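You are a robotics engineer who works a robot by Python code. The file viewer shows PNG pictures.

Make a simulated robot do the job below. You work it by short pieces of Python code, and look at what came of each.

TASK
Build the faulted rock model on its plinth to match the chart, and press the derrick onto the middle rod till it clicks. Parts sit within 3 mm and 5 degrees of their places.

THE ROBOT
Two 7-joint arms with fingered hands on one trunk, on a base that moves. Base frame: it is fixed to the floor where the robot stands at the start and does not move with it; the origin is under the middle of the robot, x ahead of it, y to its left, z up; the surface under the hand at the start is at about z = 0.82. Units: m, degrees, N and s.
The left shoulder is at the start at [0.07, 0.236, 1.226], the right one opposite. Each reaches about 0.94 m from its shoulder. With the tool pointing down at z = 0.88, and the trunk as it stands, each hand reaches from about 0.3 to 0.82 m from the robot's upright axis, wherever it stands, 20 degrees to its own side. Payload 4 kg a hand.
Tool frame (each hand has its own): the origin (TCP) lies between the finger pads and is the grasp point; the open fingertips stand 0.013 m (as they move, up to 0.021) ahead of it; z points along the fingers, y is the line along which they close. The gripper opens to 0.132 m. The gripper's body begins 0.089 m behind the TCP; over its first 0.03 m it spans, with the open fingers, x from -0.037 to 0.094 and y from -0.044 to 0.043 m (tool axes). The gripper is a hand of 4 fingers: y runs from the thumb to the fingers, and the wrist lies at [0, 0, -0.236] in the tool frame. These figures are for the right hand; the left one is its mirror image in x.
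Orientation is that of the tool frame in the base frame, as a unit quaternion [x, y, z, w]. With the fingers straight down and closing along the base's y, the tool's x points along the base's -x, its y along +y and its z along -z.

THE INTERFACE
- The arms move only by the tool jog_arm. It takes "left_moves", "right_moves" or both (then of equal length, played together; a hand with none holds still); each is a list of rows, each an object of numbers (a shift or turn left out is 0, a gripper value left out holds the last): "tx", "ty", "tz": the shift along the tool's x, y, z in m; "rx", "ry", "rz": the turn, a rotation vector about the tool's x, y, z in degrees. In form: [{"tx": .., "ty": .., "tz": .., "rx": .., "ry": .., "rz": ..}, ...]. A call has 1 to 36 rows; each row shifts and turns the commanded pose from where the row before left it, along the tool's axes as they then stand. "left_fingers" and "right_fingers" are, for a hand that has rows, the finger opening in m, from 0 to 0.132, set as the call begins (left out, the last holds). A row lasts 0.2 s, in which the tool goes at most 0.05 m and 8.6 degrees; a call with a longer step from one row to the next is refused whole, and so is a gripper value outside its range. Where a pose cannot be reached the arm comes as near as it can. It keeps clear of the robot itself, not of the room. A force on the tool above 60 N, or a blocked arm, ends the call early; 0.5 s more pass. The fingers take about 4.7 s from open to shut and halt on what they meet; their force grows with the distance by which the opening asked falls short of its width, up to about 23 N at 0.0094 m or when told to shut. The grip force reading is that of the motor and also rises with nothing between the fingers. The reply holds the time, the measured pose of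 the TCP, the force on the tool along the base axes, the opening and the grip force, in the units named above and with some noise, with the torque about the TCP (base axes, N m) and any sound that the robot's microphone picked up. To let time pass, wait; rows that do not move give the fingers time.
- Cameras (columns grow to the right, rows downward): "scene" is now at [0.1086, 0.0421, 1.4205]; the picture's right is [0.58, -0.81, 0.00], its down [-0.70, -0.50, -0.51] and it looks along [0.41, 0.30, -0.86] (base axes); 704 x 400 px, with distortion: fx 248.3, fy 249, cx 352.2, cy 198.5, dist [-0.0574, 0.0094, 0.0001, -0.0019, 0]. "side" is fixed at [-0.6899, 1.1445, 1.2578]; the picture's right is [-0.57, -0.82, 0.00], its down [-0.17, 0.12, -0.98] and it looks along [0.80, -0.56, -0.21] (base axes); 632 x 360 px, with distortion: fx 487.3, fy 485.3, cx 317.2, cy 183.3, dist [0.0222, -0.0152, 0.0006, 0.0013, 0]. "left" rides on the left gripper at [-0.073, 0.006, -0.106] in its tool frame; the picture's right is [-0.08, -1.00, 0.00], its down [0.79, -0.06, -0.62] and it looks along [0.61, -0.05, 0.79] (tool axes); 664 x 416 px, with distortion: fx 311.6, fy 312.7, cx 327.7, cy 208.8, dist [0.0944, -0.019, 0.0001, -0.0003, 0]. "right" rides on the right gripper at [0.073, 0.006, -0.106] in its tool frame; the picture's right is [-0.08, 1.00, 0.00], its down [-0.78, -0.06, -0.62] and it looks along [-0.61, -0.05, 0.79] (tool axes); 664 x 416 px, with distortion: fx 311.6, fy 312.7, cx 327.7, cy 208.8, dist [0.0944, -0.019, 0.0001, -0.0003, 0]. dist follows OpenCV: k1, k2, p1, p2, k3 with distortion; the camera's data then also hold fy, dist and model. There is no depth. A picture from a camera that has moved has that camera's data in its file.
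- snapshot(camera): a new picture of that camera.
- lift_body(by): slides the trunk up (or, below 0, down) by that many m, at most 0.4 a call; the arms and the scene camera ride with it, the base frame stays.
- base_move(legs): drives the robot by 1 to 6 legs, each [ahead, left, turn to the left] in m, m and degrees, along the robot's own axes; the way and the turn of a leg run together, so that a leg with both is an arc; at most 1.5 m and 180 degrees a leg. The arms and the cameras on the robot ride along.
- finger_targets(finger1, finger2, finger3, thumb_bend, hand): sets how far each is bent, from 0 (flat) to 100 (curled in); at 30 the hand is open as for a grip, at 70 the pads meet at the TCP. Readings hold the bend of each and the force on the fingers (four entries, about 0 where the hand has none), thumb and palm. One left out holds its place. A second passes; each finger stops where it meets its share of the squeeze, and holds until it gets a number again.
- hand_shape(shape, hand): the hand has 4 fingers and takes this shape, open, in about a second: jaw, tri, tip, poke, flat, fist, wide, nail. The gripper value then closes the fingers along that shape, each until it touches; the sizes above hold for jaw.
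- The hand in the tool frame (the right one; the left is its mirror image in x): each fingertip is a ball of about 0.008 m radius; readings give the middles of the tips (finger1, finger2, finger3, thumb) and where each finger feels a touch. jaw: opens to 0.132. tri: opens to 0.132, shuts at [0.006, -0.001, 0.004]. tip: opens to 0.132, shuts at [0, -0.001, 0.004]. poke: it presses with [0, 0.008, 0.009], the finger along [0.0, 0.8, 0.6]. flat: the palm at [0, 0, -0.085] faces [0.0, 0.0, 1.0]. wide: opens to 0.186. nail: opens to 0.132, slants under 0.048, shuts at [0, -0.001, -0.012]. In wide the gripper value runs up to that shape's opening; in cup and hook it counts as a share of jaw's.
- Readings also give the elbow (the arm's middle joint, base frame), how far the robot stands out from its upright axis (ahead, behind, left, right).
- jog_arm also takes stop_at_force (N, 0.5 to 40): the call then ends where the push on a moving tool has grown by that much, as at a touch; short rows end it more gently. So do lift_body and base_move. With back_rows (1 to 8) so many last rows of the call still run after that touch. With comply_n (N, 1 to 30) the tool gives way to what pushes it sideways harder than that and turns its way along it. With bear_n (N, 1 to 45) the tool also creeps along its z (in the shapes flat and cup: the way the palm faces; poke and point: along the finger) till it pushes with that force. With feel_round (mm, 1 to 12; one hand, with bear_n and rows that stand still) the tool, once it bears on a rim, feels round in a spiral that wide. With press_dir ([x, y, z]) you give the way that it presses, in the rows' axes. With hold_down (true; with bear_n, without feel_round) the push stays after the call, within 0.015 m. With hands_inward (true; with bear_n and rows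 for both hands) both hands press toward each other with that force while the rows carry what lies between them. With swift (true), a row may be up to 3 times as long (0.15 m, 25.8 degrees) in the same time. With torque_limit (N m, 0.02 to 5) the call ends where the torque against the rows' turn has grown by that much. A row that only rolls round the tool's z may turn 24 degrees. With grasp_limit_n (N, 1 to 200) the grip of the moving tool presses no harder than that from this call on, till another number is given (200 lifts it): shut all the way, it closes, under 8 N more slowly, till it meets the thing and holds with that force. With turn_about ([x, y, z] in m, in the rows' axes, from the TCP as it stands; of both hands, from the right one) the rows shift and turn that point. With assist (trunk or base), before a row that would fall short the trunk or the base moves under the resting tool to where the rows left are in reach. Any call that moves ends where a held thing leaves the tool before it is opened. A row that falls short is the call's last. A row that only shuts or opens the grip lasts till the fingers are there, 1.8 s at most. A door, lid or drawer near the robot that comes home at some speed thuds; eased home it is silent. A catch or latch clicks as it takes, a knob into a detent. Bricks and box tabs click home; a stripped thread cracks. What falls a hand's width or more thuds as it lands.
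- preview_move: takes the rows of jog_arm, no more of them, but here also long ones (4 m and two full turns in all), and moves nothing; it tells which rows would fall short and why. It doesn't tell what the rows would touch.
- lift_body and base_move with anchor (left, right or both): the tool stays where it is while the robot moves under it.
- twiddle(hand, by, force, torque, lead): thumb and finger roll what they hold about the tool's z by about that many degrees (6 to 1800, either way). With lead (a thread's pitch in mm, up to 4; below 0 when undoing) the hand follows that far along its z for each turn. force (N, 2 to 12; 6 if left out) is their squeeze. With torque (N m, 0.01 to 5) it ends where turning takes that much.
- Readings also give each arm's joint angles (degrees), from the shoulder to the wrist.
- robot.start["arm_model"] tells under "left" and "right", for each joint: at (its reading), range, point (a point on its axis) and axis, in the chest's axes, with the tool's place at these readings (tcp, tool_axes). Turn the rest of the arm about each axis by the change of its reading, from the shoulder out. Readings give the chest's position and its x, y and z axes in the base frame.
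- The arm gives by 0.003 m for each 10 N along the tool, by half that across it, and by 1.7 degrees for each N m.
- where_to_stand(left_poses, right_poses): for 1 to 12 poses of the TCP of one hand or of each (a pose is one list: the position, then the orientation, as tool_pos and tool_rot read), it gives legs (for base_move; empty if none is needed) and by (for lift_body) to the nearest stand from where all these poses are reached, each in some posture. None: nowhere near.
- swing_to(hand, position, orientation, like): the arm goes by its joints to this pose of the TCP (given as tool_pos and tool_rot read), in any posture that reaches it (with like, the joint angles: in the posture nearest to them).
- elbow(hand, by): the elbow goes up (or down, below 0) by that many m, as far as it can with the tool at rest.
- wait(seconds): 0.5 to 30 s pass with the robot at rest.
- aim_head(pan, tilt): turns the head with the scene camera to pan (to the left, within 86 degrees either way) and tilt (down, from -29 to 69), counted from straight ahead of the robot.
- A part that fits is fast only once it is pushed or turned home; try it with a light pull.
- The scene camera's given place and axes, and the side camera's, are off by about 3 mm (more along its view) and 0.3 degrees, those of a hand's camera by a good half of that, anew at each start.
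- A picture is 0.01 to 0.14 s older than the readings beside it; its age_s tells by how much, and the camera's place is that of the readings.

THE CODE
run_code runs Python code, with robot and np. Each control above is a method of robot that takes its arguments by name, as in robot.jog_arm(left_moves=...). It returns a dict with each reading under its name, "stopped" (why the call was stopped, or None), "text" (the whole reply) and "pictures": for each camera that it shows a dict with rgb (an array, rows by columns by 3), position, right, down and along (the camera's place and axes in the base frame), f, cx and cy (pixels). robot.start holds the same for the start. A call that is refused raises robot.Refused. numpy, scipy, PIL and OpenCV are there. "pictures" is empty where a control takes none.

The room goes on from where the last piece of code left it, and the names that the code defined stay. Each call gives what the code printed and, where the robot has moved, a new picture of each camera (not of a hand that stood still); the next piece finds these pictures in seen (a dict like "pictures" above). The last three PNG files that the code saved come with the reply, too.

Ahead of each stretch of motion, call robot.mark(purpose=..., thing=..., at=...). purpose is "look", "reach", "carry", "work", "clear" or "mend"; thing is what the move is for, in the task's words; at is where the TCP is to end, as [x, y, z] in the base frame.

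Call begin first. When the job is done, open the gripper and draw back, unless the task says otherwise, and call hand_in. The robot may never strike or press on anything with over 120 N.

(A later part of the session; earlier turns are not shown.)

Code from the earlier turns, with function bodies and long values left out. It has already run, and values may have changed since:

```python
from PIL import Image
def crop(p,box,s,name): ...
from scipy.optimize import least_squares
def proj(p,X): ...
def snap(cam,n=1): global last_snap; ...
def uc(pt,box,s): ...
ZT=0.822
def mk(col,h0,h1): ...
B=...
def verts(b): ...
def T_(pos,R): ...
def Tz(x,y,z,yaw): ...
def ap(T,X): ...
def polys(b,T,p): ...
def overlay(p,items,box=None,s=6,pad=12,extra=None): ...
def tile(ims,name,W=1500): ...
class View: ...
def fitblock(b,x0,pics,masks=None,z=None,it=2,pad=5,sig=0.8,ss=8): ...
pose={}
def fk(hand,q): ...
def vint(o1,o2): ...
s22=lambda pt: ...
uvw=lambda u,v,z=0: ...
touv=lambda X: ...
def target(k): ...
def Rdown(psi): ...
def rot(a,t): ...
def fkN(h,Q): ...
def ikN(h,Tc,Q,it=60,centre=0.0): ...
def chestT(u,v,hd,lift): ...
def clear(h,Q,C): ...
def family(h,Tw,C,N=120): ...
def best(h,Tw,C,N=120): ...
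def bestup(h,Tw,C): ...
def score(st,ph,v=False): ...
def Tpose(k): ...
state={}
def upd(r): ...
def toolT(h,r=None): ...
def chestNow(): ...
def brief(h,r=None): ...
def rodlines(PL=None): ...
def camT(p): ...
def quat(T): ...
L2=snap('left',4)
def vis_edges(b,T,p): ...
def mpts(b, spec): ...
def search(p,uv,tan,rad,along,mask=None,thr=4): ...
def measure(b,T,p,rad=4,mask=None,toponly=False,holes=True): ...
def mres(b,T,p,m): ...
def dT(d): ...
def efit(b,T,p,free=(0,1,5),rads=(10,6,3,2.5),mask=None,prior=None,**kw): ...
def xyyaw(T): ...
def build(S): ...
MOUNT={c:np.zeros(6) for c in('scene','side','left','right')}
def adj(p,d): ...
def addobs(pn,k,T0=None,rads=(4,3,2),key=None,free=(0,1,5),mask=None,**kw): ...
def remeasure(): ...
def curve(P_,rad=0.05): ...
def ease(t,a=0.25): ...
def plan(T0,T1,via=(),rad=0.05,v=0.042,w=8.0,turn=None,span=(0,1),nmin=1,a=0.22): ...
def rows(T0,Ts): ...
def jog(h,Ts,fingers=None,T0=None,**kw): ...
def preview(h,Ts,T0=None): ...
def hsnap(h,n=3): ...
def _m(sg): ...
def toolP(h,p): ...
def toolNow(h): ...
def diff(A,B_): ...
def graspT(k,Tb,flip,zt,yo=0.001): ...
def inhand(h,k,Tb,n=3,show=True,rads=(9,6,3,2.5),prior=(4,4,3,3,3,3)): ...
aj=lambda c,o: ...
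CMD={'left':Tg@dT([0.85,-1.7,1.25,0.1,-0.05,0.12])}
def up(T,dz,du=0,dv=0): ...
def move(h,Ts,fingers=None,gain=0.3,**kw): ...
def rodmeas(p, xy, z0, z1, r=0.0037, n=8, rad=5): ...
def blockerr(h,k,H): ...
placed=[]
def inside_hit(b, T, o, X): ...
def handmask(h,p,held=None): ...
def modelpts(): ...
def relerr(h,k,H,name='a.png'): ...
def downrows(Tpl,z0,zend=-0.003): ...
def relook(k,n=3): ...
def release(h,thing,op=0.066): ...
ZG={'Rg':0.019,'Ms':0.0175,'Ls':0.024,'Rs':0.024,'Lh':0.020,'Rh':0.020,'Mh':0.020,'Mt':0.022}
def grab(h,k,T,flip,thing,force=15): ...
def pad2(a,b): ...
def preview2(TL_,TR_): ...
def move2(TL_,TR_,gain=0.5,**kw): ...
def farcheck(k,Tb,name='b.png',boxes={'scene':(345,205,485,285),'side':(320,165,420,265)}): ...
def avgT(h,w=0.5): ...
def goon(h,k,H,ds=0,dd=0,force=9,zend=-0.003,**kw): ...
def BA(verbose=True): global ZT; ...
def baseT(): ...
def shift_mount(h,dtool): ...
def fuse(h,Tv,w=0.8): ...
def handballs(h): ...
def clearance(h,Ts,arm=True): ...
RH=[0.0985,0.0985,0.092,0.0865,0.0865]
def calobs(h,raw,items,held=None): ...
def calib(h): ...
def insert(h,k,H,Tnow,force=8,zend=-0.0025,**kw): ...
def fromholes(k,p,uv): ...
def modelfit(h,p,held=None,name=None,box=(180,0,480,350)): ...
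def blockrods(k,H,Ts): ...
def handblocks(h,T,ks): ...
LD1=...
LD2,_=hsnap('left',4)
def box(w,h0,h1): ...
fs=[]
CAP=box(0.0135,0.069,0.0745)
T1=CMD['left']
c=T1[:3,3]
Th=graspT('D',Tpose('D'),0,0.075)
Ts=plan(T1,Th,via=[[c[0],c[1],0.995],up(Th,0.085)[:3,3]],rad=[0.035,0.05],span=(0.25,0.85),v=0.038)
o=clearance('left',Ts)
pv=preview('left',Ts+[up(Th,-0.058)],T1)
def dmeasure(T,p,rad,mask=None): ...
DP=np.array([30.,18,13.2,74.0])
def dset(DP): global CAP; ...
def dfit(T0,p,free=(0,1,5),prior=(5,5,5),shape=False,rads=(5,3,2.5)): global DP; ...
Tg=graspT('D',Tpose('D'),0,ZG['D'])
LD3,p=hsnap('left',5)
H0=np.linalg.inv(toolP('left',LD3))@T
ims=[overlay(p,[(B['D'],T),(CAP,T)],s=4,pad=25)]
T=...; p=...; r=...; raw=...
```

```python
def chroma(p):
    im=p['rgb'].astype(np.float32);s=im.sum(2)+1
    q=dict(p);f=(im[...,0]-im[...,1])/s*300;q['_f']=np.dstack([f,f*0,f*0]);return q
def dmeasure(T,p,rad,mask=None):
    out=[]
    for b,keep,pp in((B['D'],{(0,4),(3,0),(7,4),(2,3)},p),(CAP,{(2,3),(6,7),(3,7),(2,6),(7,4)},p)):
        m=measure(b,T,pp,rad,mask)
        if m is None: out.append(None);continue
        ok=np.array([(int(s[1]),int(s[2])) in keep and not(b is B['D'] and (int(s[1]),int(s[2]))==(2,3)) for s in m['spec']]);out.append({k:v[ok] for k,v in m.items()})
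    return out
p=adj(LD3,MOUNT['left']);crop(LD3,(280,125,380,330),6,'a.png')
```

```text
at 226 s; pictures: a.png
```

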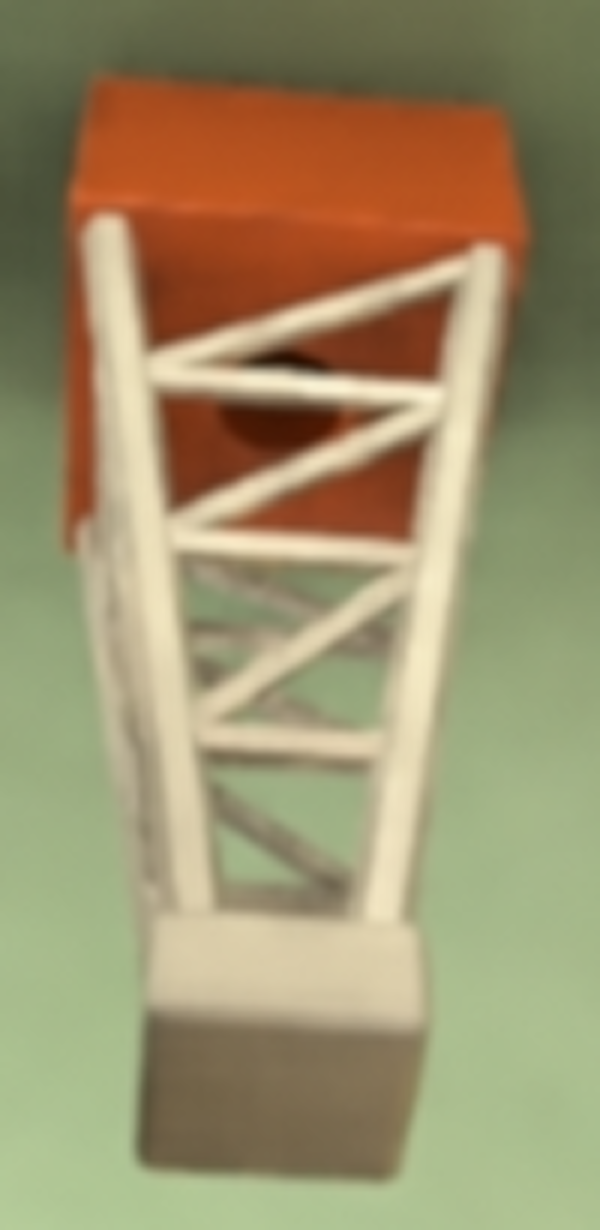

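```python
obs=np.array([uc(q,(280,125),6) for q in((93,74),(503,107),(68,200),(529,235),(62,552),(281,401),(145,1010),(429,1031),(134,1170),(401,1184))])
def dcorn(D):
    w,h,c,t=D/1000;w/=2;c/=2
    return np.array([(-w,-w,0),(-w,w,0),(-w,-w,h),(-w,w,h),(w,-w,h),(0,0,h),(-c,-c,t),(-c,c,t),(c,-c,t),(c,c,t)])
T0=Tz(0.3572,0.588,ZT,-88.3);D0=np.array([30,18,13,74.])
f=lambda x:np.r_[(proj(p,ap(T0@dT([x[0],x[1],x[2],0,0,x[3]]),dcorn(D0+x[4:])))-obs).ravel(),x[2]/1*0.4,x[4:]/[.3,.5,1,2]*0.4]
r_=least_squares(f,np.zeros(8));x=r_.x;print(x.round(2),r_.fun.round(1));DP=D0+x[4:];dset(DP);T=T0@dT([x[0],x[1],x[2],0,0,x[3]])
T=dfit(T,p,free=(0,1,5),prior=(2,2,2),rads=(2,2))
H0=np.linalg.inv(toolP('left',LD3))@T;print(H0[:3,3]*1000,xyyaw(T));dfit(T,p,free=range(6),prior=(3,3,.5,3,3,3),rads=(2,2))
ims=[overlay(p,[(B['D'],T),(CAP,T)],(260,125,400,330),4)]
if abs(H0[0,3])<0.003 and 0.0145<H0[2,3]<0.0195:
    r=upd(robot.jog_arm(left_moves=[{}],left_fingers=0.0,grasp_limit_n=20));brief('left');print(r.get('left_touch'),r['left_finger_force'])
    raw,p=hsnap('left',4);T=dfit(toolP('left',raw)@H0,p,free=range(6),prior=(3,3,.5,3,3,3),rads=(5,3,2));H=np.linalg.inv(toolP('left',raw))@T
    ims.append(overlay(p,[(B['D'],T),(CAP,T)],(260,125,400,330),4))
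tile(ims,'a.png')
```

```text
[ 0.45  0.06 -0.2  -0.07 -0.08  0.09 -0.51  0.13] [ 0.3  0.1  0.5  0.   0.5 -0.4  0.1 -0.5  0.8  0.4  0.3  0.5 -0.1 -0.2 -0.4 -1.1  0.1  0.7 -1.2  0.6 -0.1 -0.1  0.1 -0.2  0. ]
derrick [ 0.16 -0.03  0.    0.    0.    0.59] [29.92 18.09 12.49 74.13] 54 0.22
[ 1.5244  0.7369 17.8612] [  0.3573   0.5874 -87.7778]
derrick [ 0.29 -0.16 -1.19 -0.17  1.09 -0.79] [29.92 18.09 12.49 74.13] 57 0.31
t 228.2 stop None | tool_pos=[0.3581, 0.5892, 0.8364] contact_force=[0.0, -0.6, 0.3] ft_torque=[0.02, 0.0, 0.0] finger_gap=0.0237 finger forces=[0.1, 19.0, 0.0, 0.0, 19.1, 0.0] joint angles=[90.8, 21.4, -124.5, 65.1, -58.4, 14.1, -86.5] {}
[None, [-0.0006, 0.0147, 0.0055], None, [0.0001, -0.0149, 0.0031]] 20.3
derrick [ 0.34  2.   -0.01  0.76  0.86 -0.27] [29.92 18.09 12.49 74.13] 57 0.25
at 228 s; pictures: scene, left, side, a.png
```

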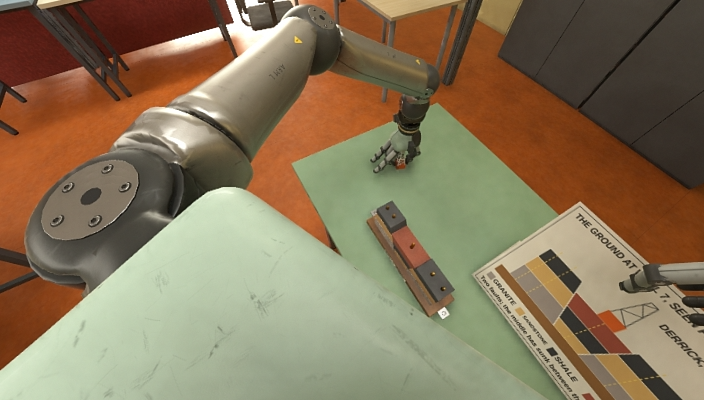

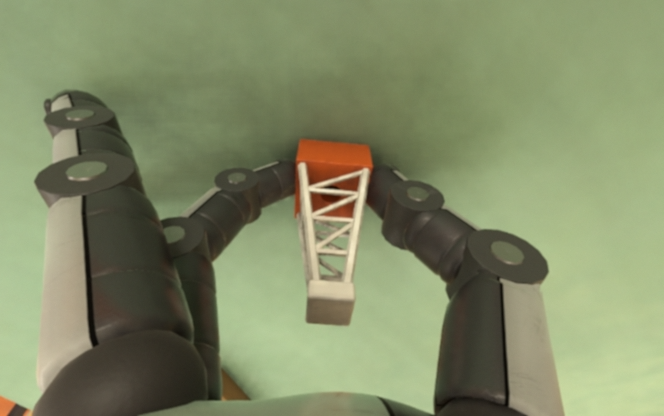

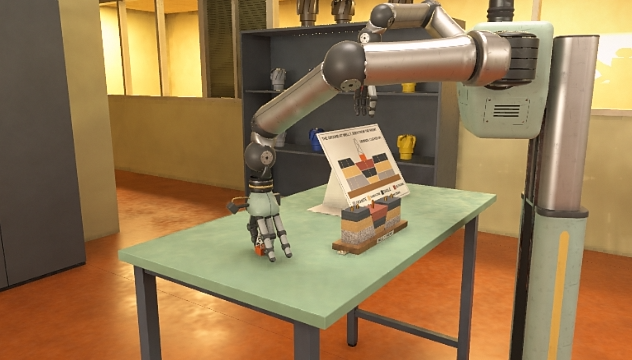

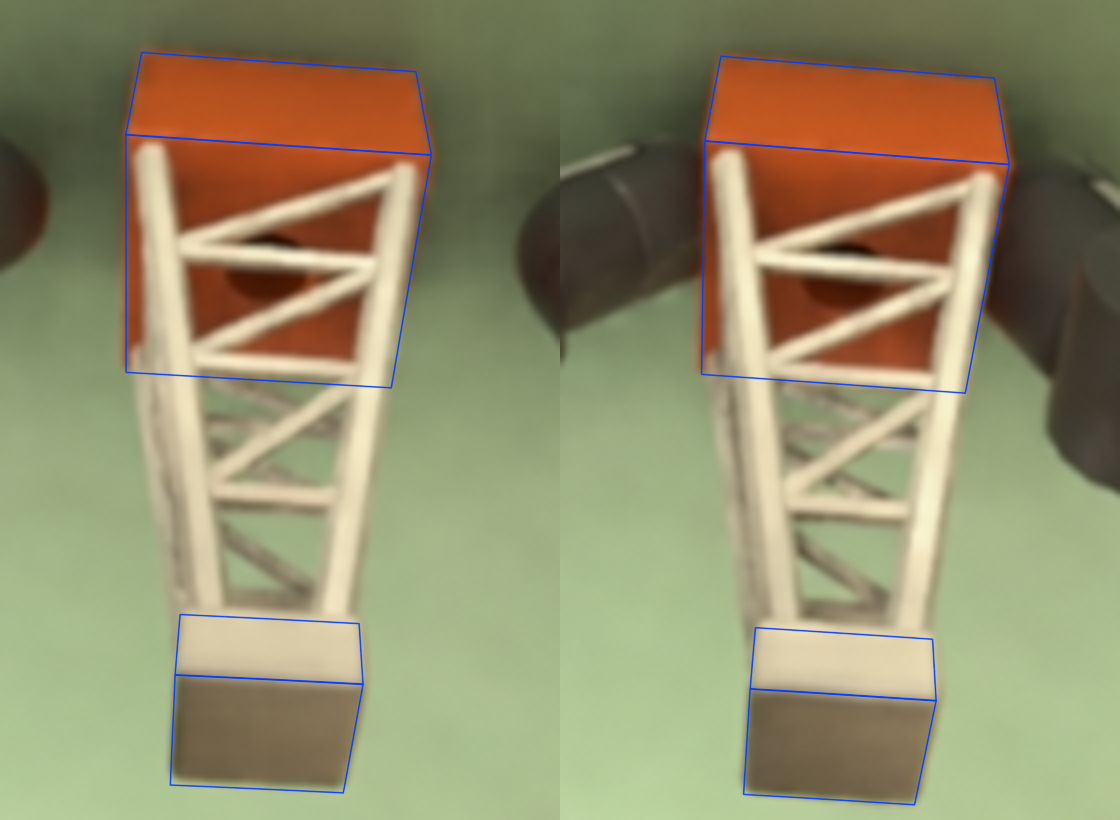

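```python
def drel(H,name='a.png',rads=(5,3,2)):
    raw,p=hsnap('left',4);Tt=toolP('left',raw);T=dfit(Tt@H,p,free=range(6),prior=(3,3,.3,3,3,3),rads=rads);H=np.linalg.inv(Tt)@T
    hull=dict(B['D'],prof=np.array([(-.016,0),(.016,0),(.012,.075),(-.012,.075)]),dep=0.032)
    d=modelfit('left',p,(hull,T),'b.png');Tv=T_(-target('P')[:3,:3]@d/1000,np.eye(3))@Tt
    print('in hand',H[:3,3]*1000,'derrick vs place (visual)',diff(target('D'),Tv@H));blockerr('left','D',H)
    Image.fromarray(overlay(p,[(B['D'],T),(CAP,T)],(240,70,420,340),4,extra=[e+target('P')[:3,:3]@d/1000 for e in rodlines()[2:3]])).save(name)
    return H,Tv
Tpl=target('D')@np.linalg.inv(H);Th=up(Tpl,RH[2]-B['D']['h0']+0.009);c=CMD['left'][:3,3]
Ts=plan(CMD['left'],Th,via=[[c[0],c[1],0.985],up(Th,0.033)[:3,3]],rad=[0.07,0.033],a=0.28,span=(0.2,0.85),v=0.036)
br=blockrods('D',H,Ts);pv=preview('left',Ts,CMD['left'])
if 'every row' in pv['text'] and br[:-4].min()>0.018:
    robot.mark(purpose='carry',thing='derrick',at=Tpl[:3,3].tolist())
    r=move('left',Ts,gain=0.5)
    H,Tv=drel(H)
```

```text
block-rods [0.212 0.212 0.212 0.212 0.211 0.201 0.176 0.144 0.113 0.086 0.067 0.052 0.043 0.045 0.037 0.023 0.013 0.009]
every row is in reach
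left fingertips at the last pose, as now bent (base frame): [[0.205, 0.265, 0.956], [0.277, 0.268, 0.951], [0.222, 0.222, 0.957], [0.315, 0.282, 0.953]]
t 232.2 stop None | tool_pos=[0.2965, 0.2755, 0.9569] contact_force=[-0.5, 0.3, -0.8] ft_torque=[0.0, -0.01, 0.01] finger_gap=0.0237 finger forces=[0.0, 18.9, 0.1, 0.1, 19.0, 0.0] joint angles=[105.0, 17.3, -111.0, 126.0, -67.8, 3.0, -8.9] {}
  err mm [-0.2 -1.4 -0.1] deg [-0.05 -0.02  0.32] rows 18
  cam err [ 0.65  0.74 -1.55 -0.02  0.24  0.41]
derrick [ 0.    0.03 -0.07  0.01  0.13 -0.15] [29.92 18.09 12.49 74.13] 57 0.26
model in picture [ 1.06 -1.29  1.58] sd [0.13 0.07 0.43] 81 0.2
in hand [ 1.8531 -1.2948 17.9364] derrick vs place (visual) [-0.35  0.58 32.93  0.   -0.12 -0.56]
block vs place: reading [-0.22  1.39 32.97 -0.03  0.14 -0.47] cam [ 0.72 -0.71 34.51  0.   -0.12 -0.56]
at 232 s; pictures: scene, left, side, b.png, a.png
```

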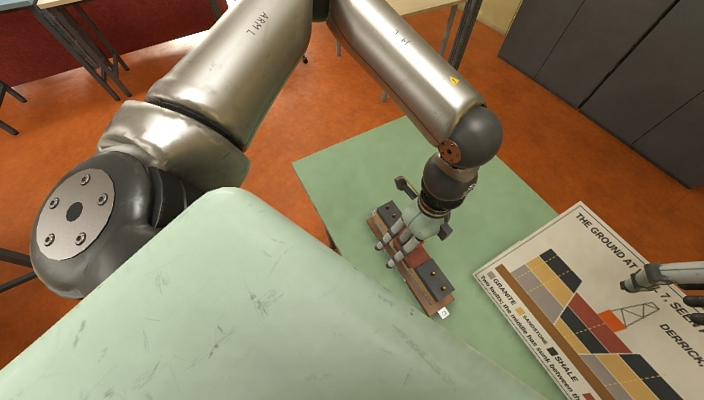

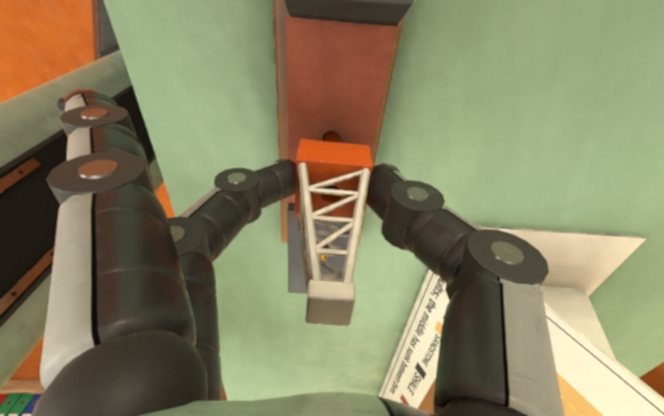

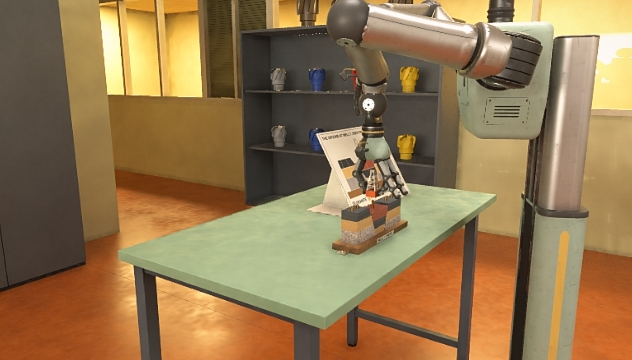

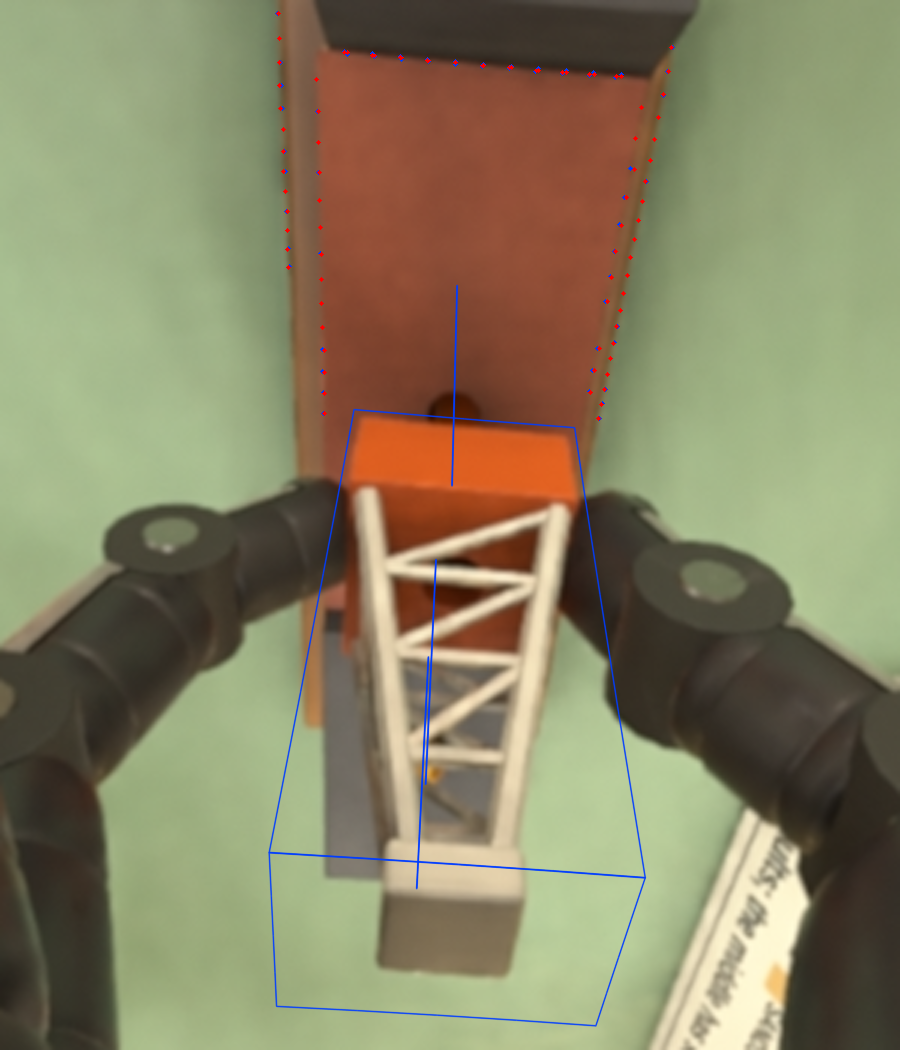

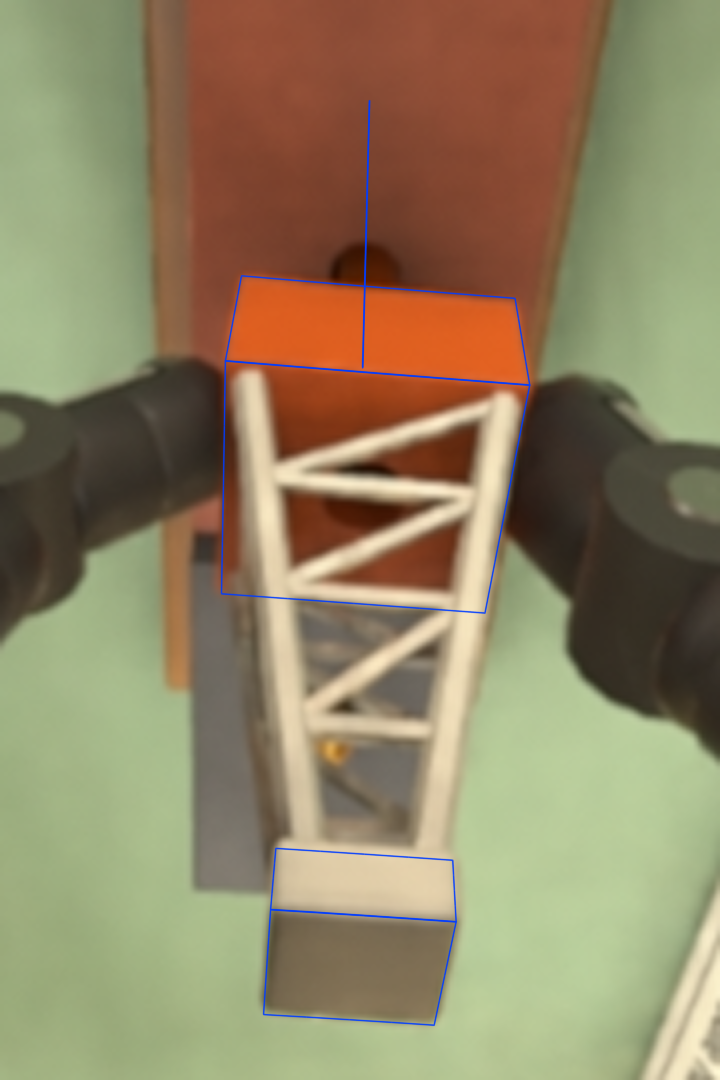

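```python
CMD['left']=fuse('left',Tv,0.8);Tpl=target('D')@np.linalg.inv(H);z=CMD['left'][2,3]-Tpl[2,3]
Ts=[up(Tpl,x) for x in np.arange(z-0.002,-0.0011,-0.003)]
robot.mark(purpose='work',thing='derrick',at=Tpl[:3,3].tolist())
r=move('left',Ts,gain=0,stop_at_force=6)
print([l for l in r['text'].split('\n') if not l.startswith(('left_','right_'))])
H,Tv=drel(H)
```

```text
t 234.7 stop None | tool_pos=[0.2944, 0.274, 0.9249] contact_force=[3.6, 1.0, 1.1] ft_torque=[0.0, 0.0, 0.0] finger_gap=0.0238 finger forces=[0.1, 18.3, 0.0, 0.0, 22.2, 0.1] joint angles=[102.1, 15.5, -114.4, 124.4, -65.8, -1.6, -8.9] {}
  err mm [0.5 1.1 0.5] deg [ 0.37 -0.56 -0.1 ] rows 11
  cam err [ 1.52  1.45  0.38  0.29 -0.47 -0.02]
['time: 234.7', "left joints allow a turn about the tool's z of: [170.0, -180.0]", 'trunk travel left (down, up): [-0.777, 0.163]', 'robot x, y, heading: [0.0741, -0.0175, 46.0]', 'stands out: [0.501, 0.288, 0.376, 0.582]', 'chest position: [0.0806, -0.017, 1.2956]', 'chest axes: [[0.6945, 0.7195, -0.0036], [-0.7195, 0.6945, 0.0013], [0.0034, 0.0017, 1.0]]', 'head pan, tilt: [35.5, 59.2]']
derrick [ 0.19  0.19  0.36 -0.53 -0.41 -0.38] [29.92 18.09 12.49 74.13] 52 0.18
model in picture [ 0.65 -1.23  1.61] sd [0.12 0.1  0.51] 48 0.19
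in hand [ 2.0493 -1.481  17.5735] derrick vs place (visual) [ 0.92  0.06 -0.1  -0.24  0.07 -0.35]
block vs place: reading [ 0.48 -0.77  1.33 -0.16  0.16 -0.28] cam [ 1.57 -1.17  1.51 -0.24  0.07 -0.35]
at 235 s; pictures: scene, left, side, b.png, a.png
```

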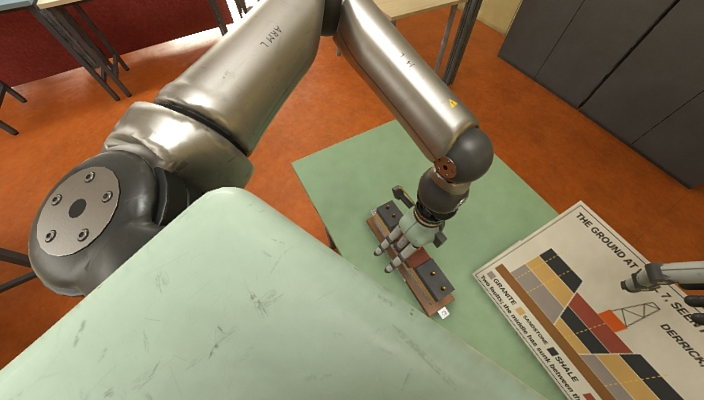

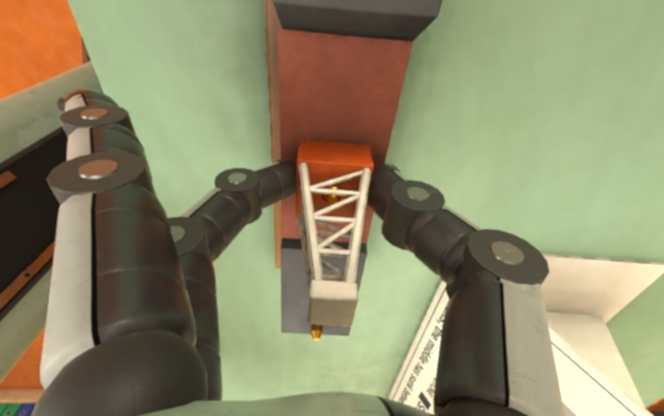

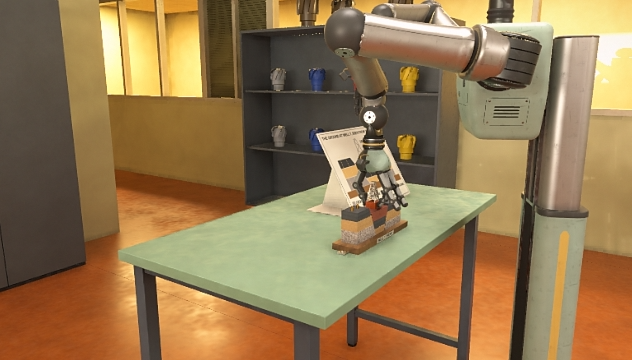

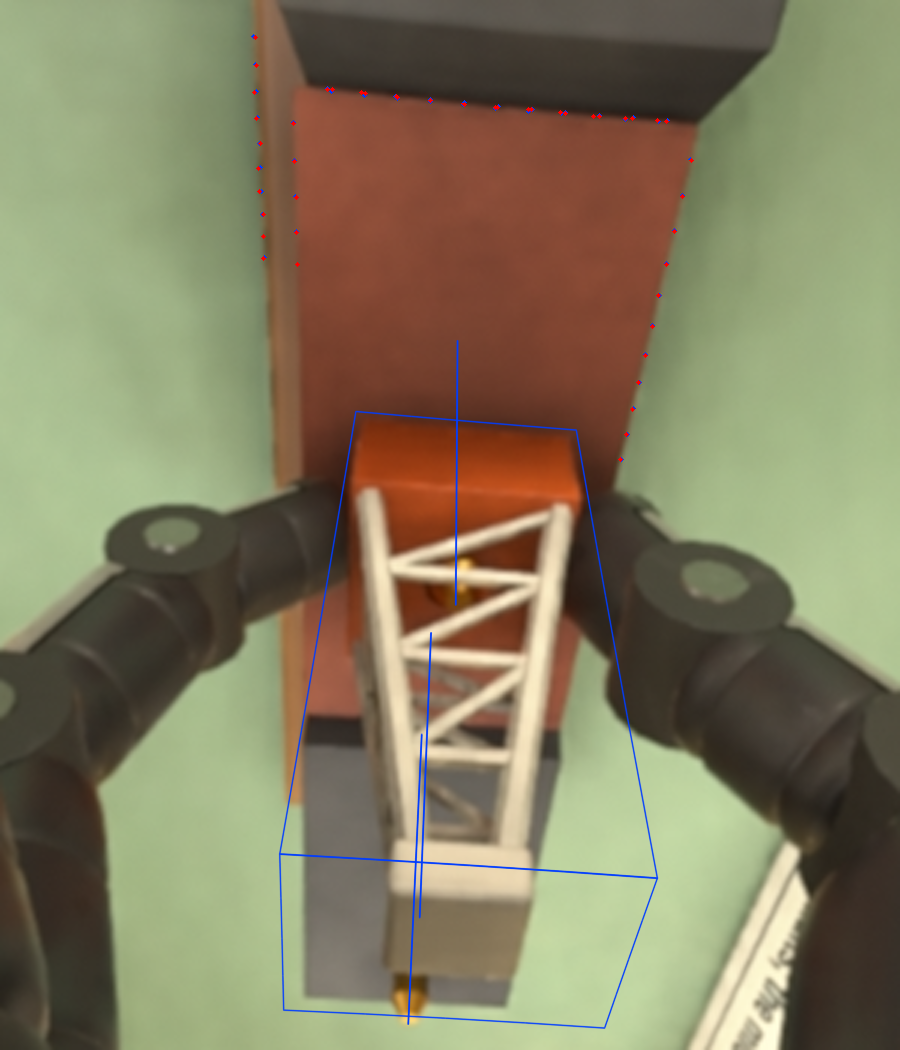

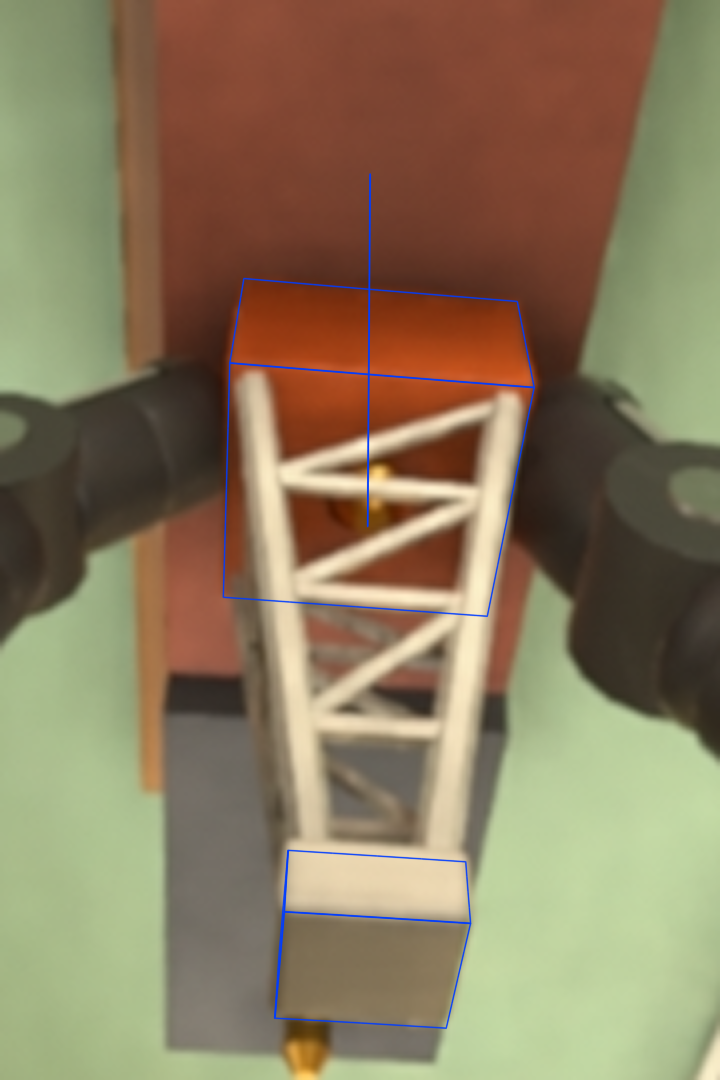

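```python
def other(r): print([l for l in r['text'].split('\n') if not l.startswith(('left_','right_','chest','stands','trunk','head','robot x','left j'))])
r=upd(robot.jog_arm(left_moves=[{'ty':-0.0007}]+[{}]*8,bear_n=16));brief('left');other(r);print(r.get('left_touch'))
CMD['left']=toolT('left')
H,Tv=drel(H)
```

```text
t 236.6 stop None | tool_pos=[0.2966, 0.275, 0.9216] contact_force=[-0.1, 2.7, 15.0] ft_torque=[0.08, -0.01, 0.03] finger_gap=0.0243 finger forces=[0.0, 22.7, 0.1, 0.0, 23.7, 0.0] joint angles=[101.7, 15.4, -114.6, 123.9, -65.7, -1.9, -9.4] {'heard': 'snap'}
['time: 236.6', 'heard: snap']
[None, [0.0004, 0.0153, 0.0042], None, [0.0004, -0.0148, 0.0026]]
derrick [-0.22 -0.5   1.2  -0.34  0.65 -0.15] [29.92 18.09 12.49 74.13] 52 0.09
model in picture [ 0.02 -1.2   0.5 ] sd [0.12 0.1  0.48] 48 0.23
in hand [ 1.8311 -0.9719 16.371 ] derrick vs place (visual) [ 0.7   0.36 -1.59 -0.46  0.73 -0.56]
block vs place: reading [ 0.12  1.18 -0.76 -0.34  0.78 -0.52] cam [ 0.72 -0.83 -1.09 -0.46  0.73 -0.56]
at 237 s; pictures: scene, side, b.png, a.png
```

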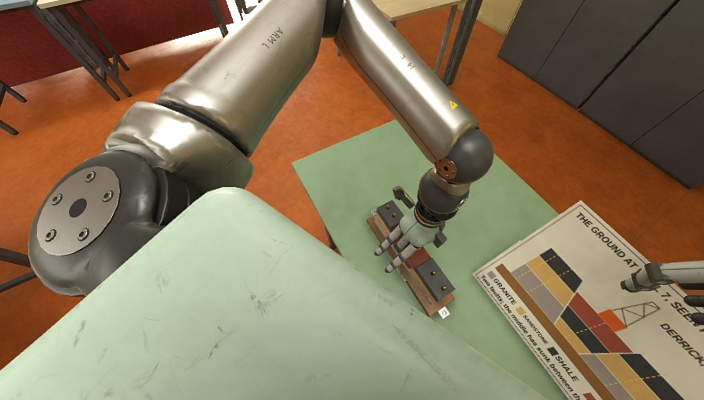

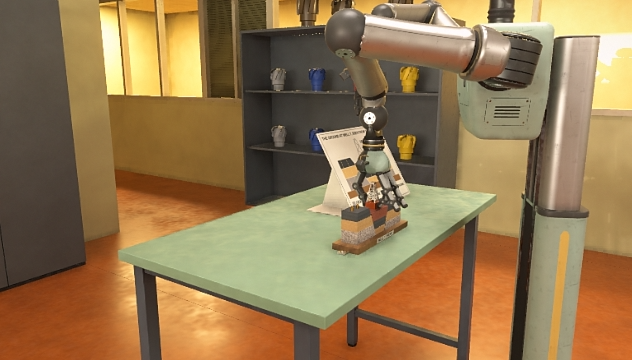

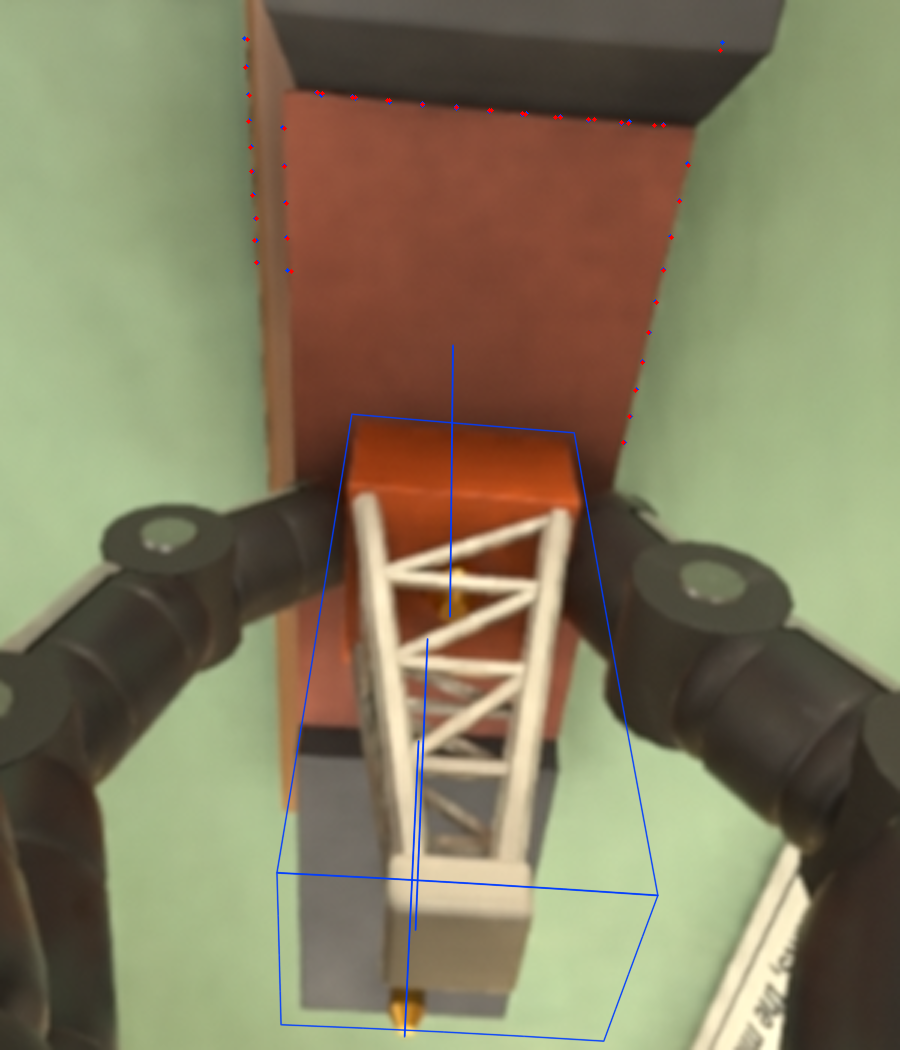

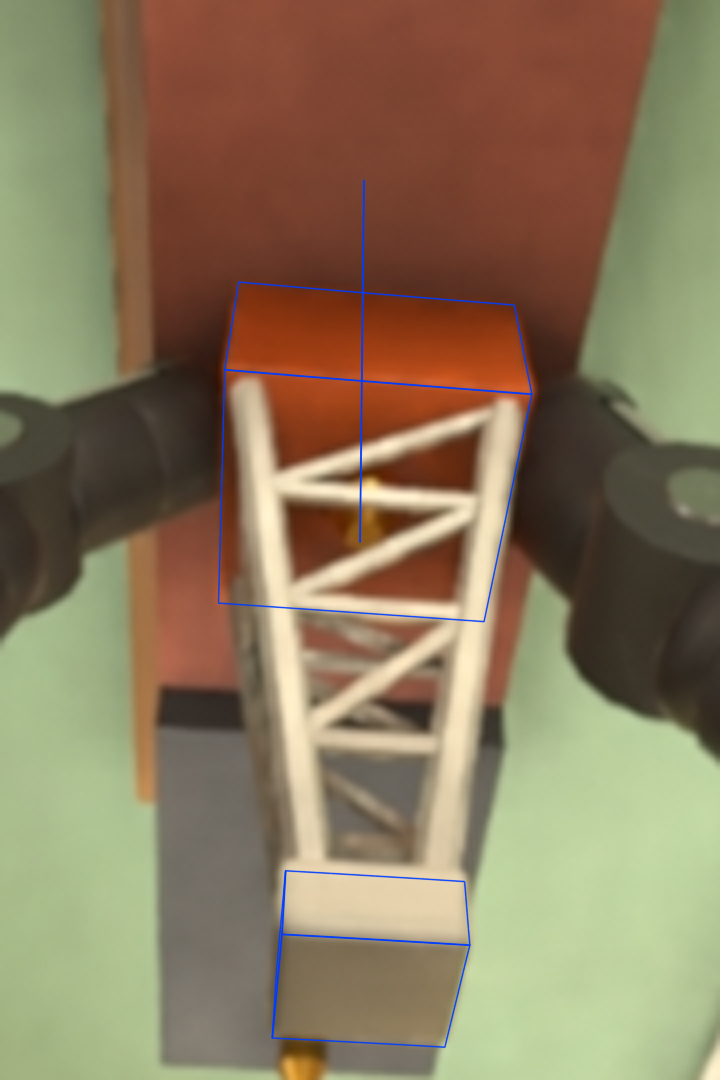

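```python
robot.mark(purpose='work',thing='derrick',at=up(toolT('left'),0.002)[:3,3].tolist())
r=upd(robot.jog_arm(left_moves=[{'tz':-0.0015}]));brief('left');other(r);tot=0.0015
for i in range(3):
    fz=r['left_contact_force'][2]
    if fz<-2.8 or tot>0.011:break
    dz=float(np.clip((fz+3.5)/3.0,0.6,5.5))/1000;tot+=dz
    r=upd(robot.jog_arm(left_moves=[{'tz':-dz/3}]*3+[{},{}]));brief('left');other(r)
print(tot);H,Tv=drel(H)
```

```text
t 237.1 stop None | tool_pos=[0.2965, 0.275, 0.9219] contact_force=[2.2, 1.3, 12.5] ft_torque=[0.03, -0.02, 0.02] finger_gap=0.0243 finger forces=[0.0, 21.7, 0.0, 0.0, 23.8, 0.1] joint angles=[101.7, 15.5, -114.6, 124.0, -65.7, -2.0, -9.3] {'heard': 'snap'}
['time: 237.1']
t 238.2 stop None | tool_pos=[0.296, 0.275, 0.9231] contact_force=[2.2, 2.3, 0.9] ft_torque=[0.02, -0.01, 0.04] finger_gap=0.0242 finger forces=[0.1, 19.8, 0.0, 0.0, 22.5, 0.1] joint angles=[101.8, 15.4, -114.4, 124.1, -65.9, -1.7, -9.1] {'heard': 'snap'}
['time: 238.2']
t 239.3 stop None | tool_pos=[0.2959, 0.275, 0.9235] contact_force=[1.8, 1.8, -2.8] ft_torque=[-0.01, -0.04, -0.02] finger_gap=0.0241 finger forces=[0.0, 18.8, 0.0, 0.1, 22.0, 0.1] joint angles=[101.8, 15.5, -114.4, 124.2, -65.9, -1.7, -9.0] {'heard': 'snap'}
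['time: 239.3']
t 240.4 stop None | tool_pos=[0.2958, 0.275, 0.9235] contact_force=[2.7, 2.3, -3.6] ft_torque=[0.03, -0.04, 0.02] finger_gap=0.0241 finger forces=[0.0, 18.7, 0.0, 0.0, 22.0, 0.1] joint angles=[101.8, 15.5, -114.4, 124.2, -65.9, -1.7, -9.0] {'heard': 'snap'}
['time: 240.4']
0.0089
derrick [ 0.03  0.64 -1.25  0.37 -0.34  0.09] [29.92 18.09 12.49 74.13] 52 0.13
model in picture [-0.31 -0.78  0.27] sd [0.11 0.09 0.43] 49 0.17
in hand [ 1.8432 -1.6102 17.6193] derrick vs place (visual) [ 0.54  0.4  -0.99 -0.22  0.43 -0.43]
block vs place: reading [-0.17  0.97 -0.13 -0.3   0.49 -0.33] cam [ 0.23 -0.38 -0.72 -0.22  0.43 -0.43]
at 240 s; pictures: scene, side, b.png, a.png
```

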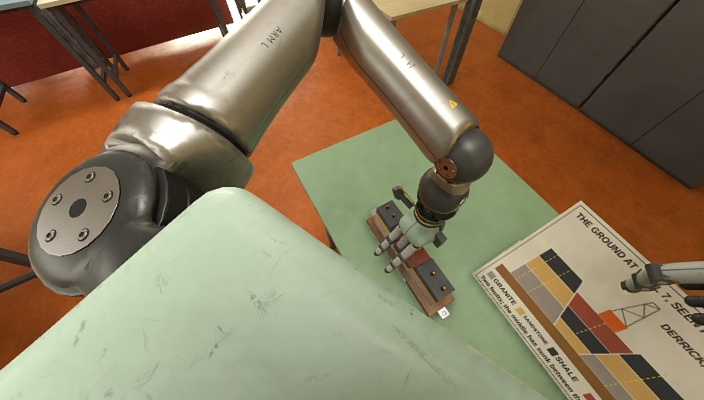

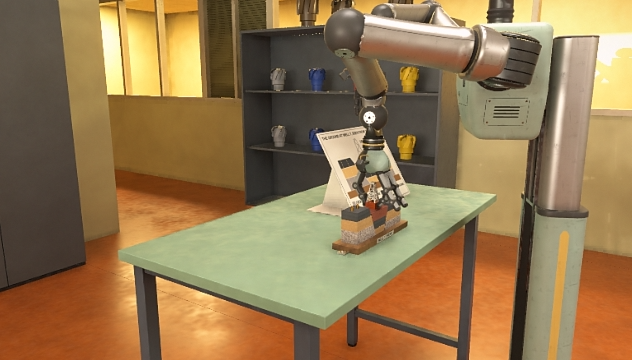

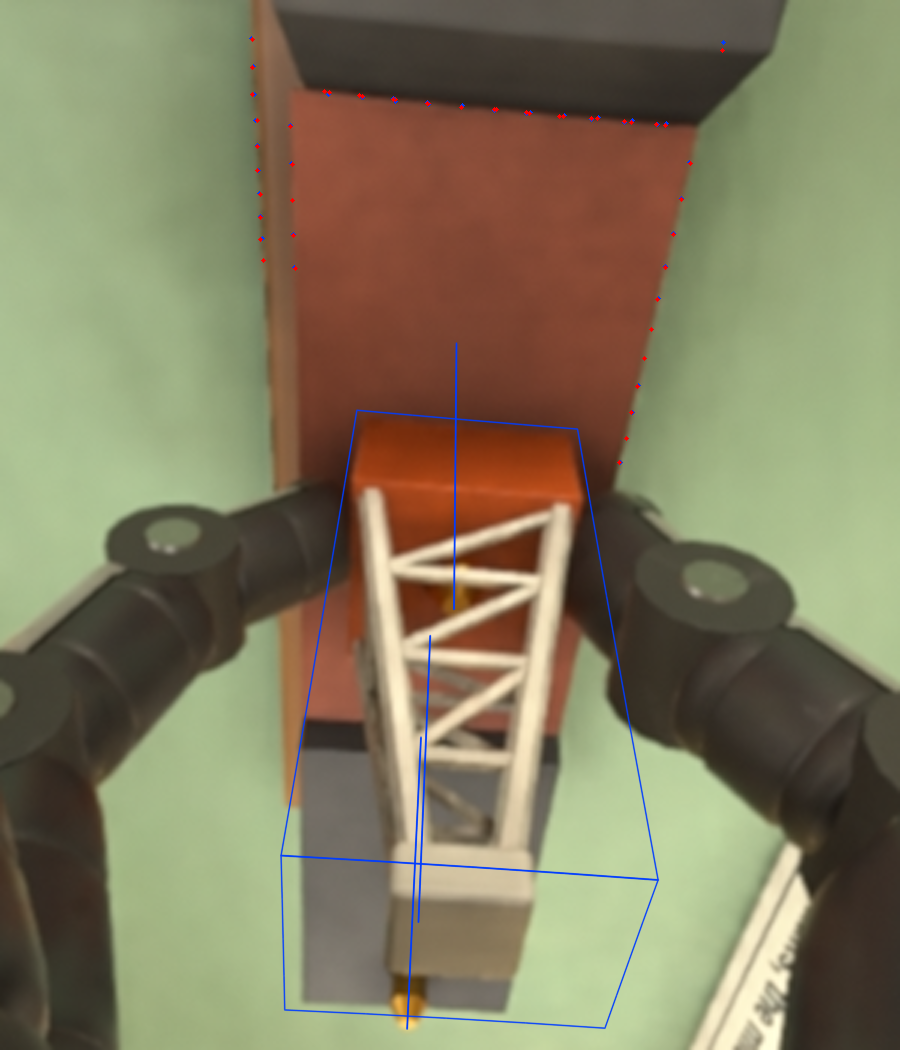

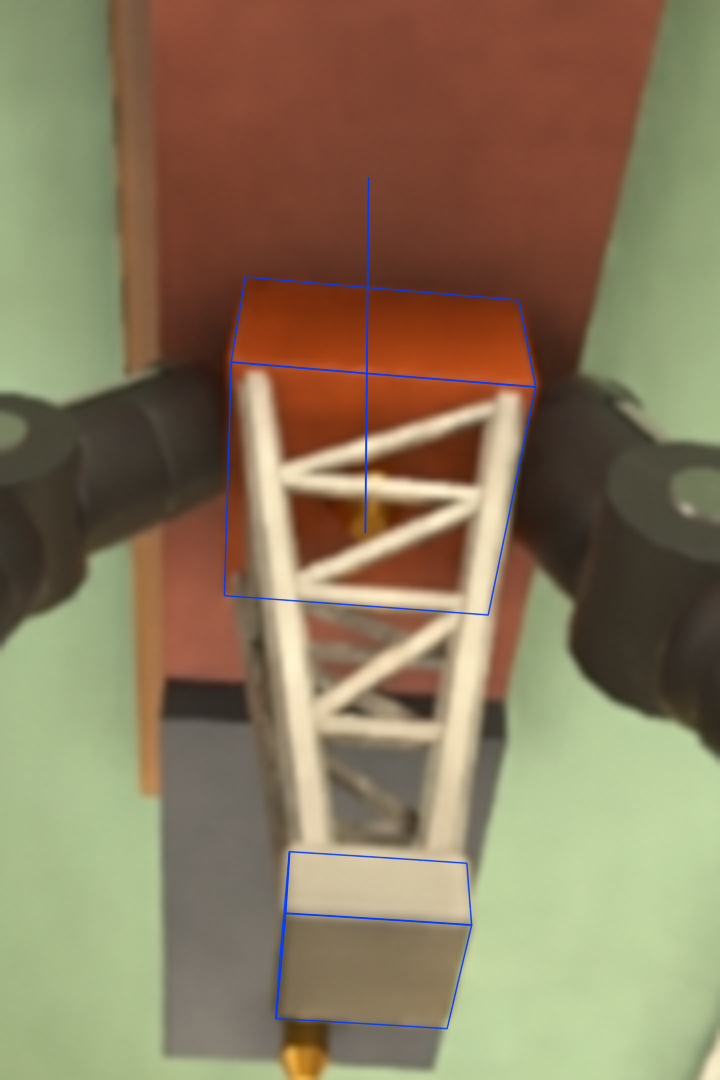

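```python
state.pop('heard',None)
CMD['left']=up(avgT('left'),0.001);T1=CMD['left'];c=T1[:3,3]
Tend=T_(uvw(0.45,0.36,1.05),T1[:3,:3])
Ts=plan(T1,Tend,via=[[c[0],c[1],1.045]],rad=0.035,v=0.035)
pv=preview('left',Ts,T1)
if 'every row' in pv['text']:
    robot.mark(purpose='clear',thing='derrick',at=Tend[:3,3].tolist())
    r=upd(robot.jog_arm(left_moves=[{}],left_fingers=0.065));brief('left');other(r)
    if r['left_finger_gap']>0.045:
        r=move('left',Ts,fingers=0.1,gain=0.5);other(r)
placed.append('D')
F={c_:adj(snap(c_,6),MOUNT[c_]) for c_ in('side','scene','left','right')}
crop(F['side'],(320,175,420,265),11,'a.png')
Image.fromarray(overlay(F['side'],[(B[k],target(k)) for k in placed],(320,175,420,265),11)).save('b.png')
tile([overlay(F['left'],[(B[k],target(k)) for k in('Lh','Mt','Rh','D')]+[(CAP,target('D'))],s=5,pad=45),overlay(F['scene'],[],(355,190,470,330),6)],'c.png')
```

```text
every row is in reach
left fingertips at the last pose, as now bent (base frame): [[0.204, 0.487, 1.048], [0.273, 0.489, 1.045], [0.22, 0.444, 1.049], [0.311, 0.504, 1.046]]
t 242.8 stop None | tool_pos=[0.2957, 0.2748, 0.9235] contact_force=[0.3, 0.0, -0.4] ft_torque=[-0.01, 0.0, 0.01] finger_gap=0.0641 finger forces=[0.0, 0.0, 0.0, 0.0, 0.0, 0.1] joint angles=[101.8, 15.5, -114.4, 124.1, -65.9, -1.5, -9.2] {}
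['time: 242.8']
t 245.8 stop None | tool_pos=[0.2886, 0.4946, 1.0508] contact_force=[-0.1, 0.6, 0.3] ft_torque=[0.02, 0.02, 0.02] finger_gap=0.099 finger forces=[0.0, 0.0, 0.1, 0.0, 0.0, 0.0] joint angles=[120.5, 36.0, -120.5, 106.7, -72.1, 20.6, -47.7] {}
  err mm [ 0.9  4.  -0.8] deg [-0.07  0.13  0.05] rows 13
  cam err [ 0.8   3.82 -1.02 -0.03  0.16 -0.  ]
['time: 245.8']
at 246 s; pictures: scene, left, side, a.png, b.png, c.png
```

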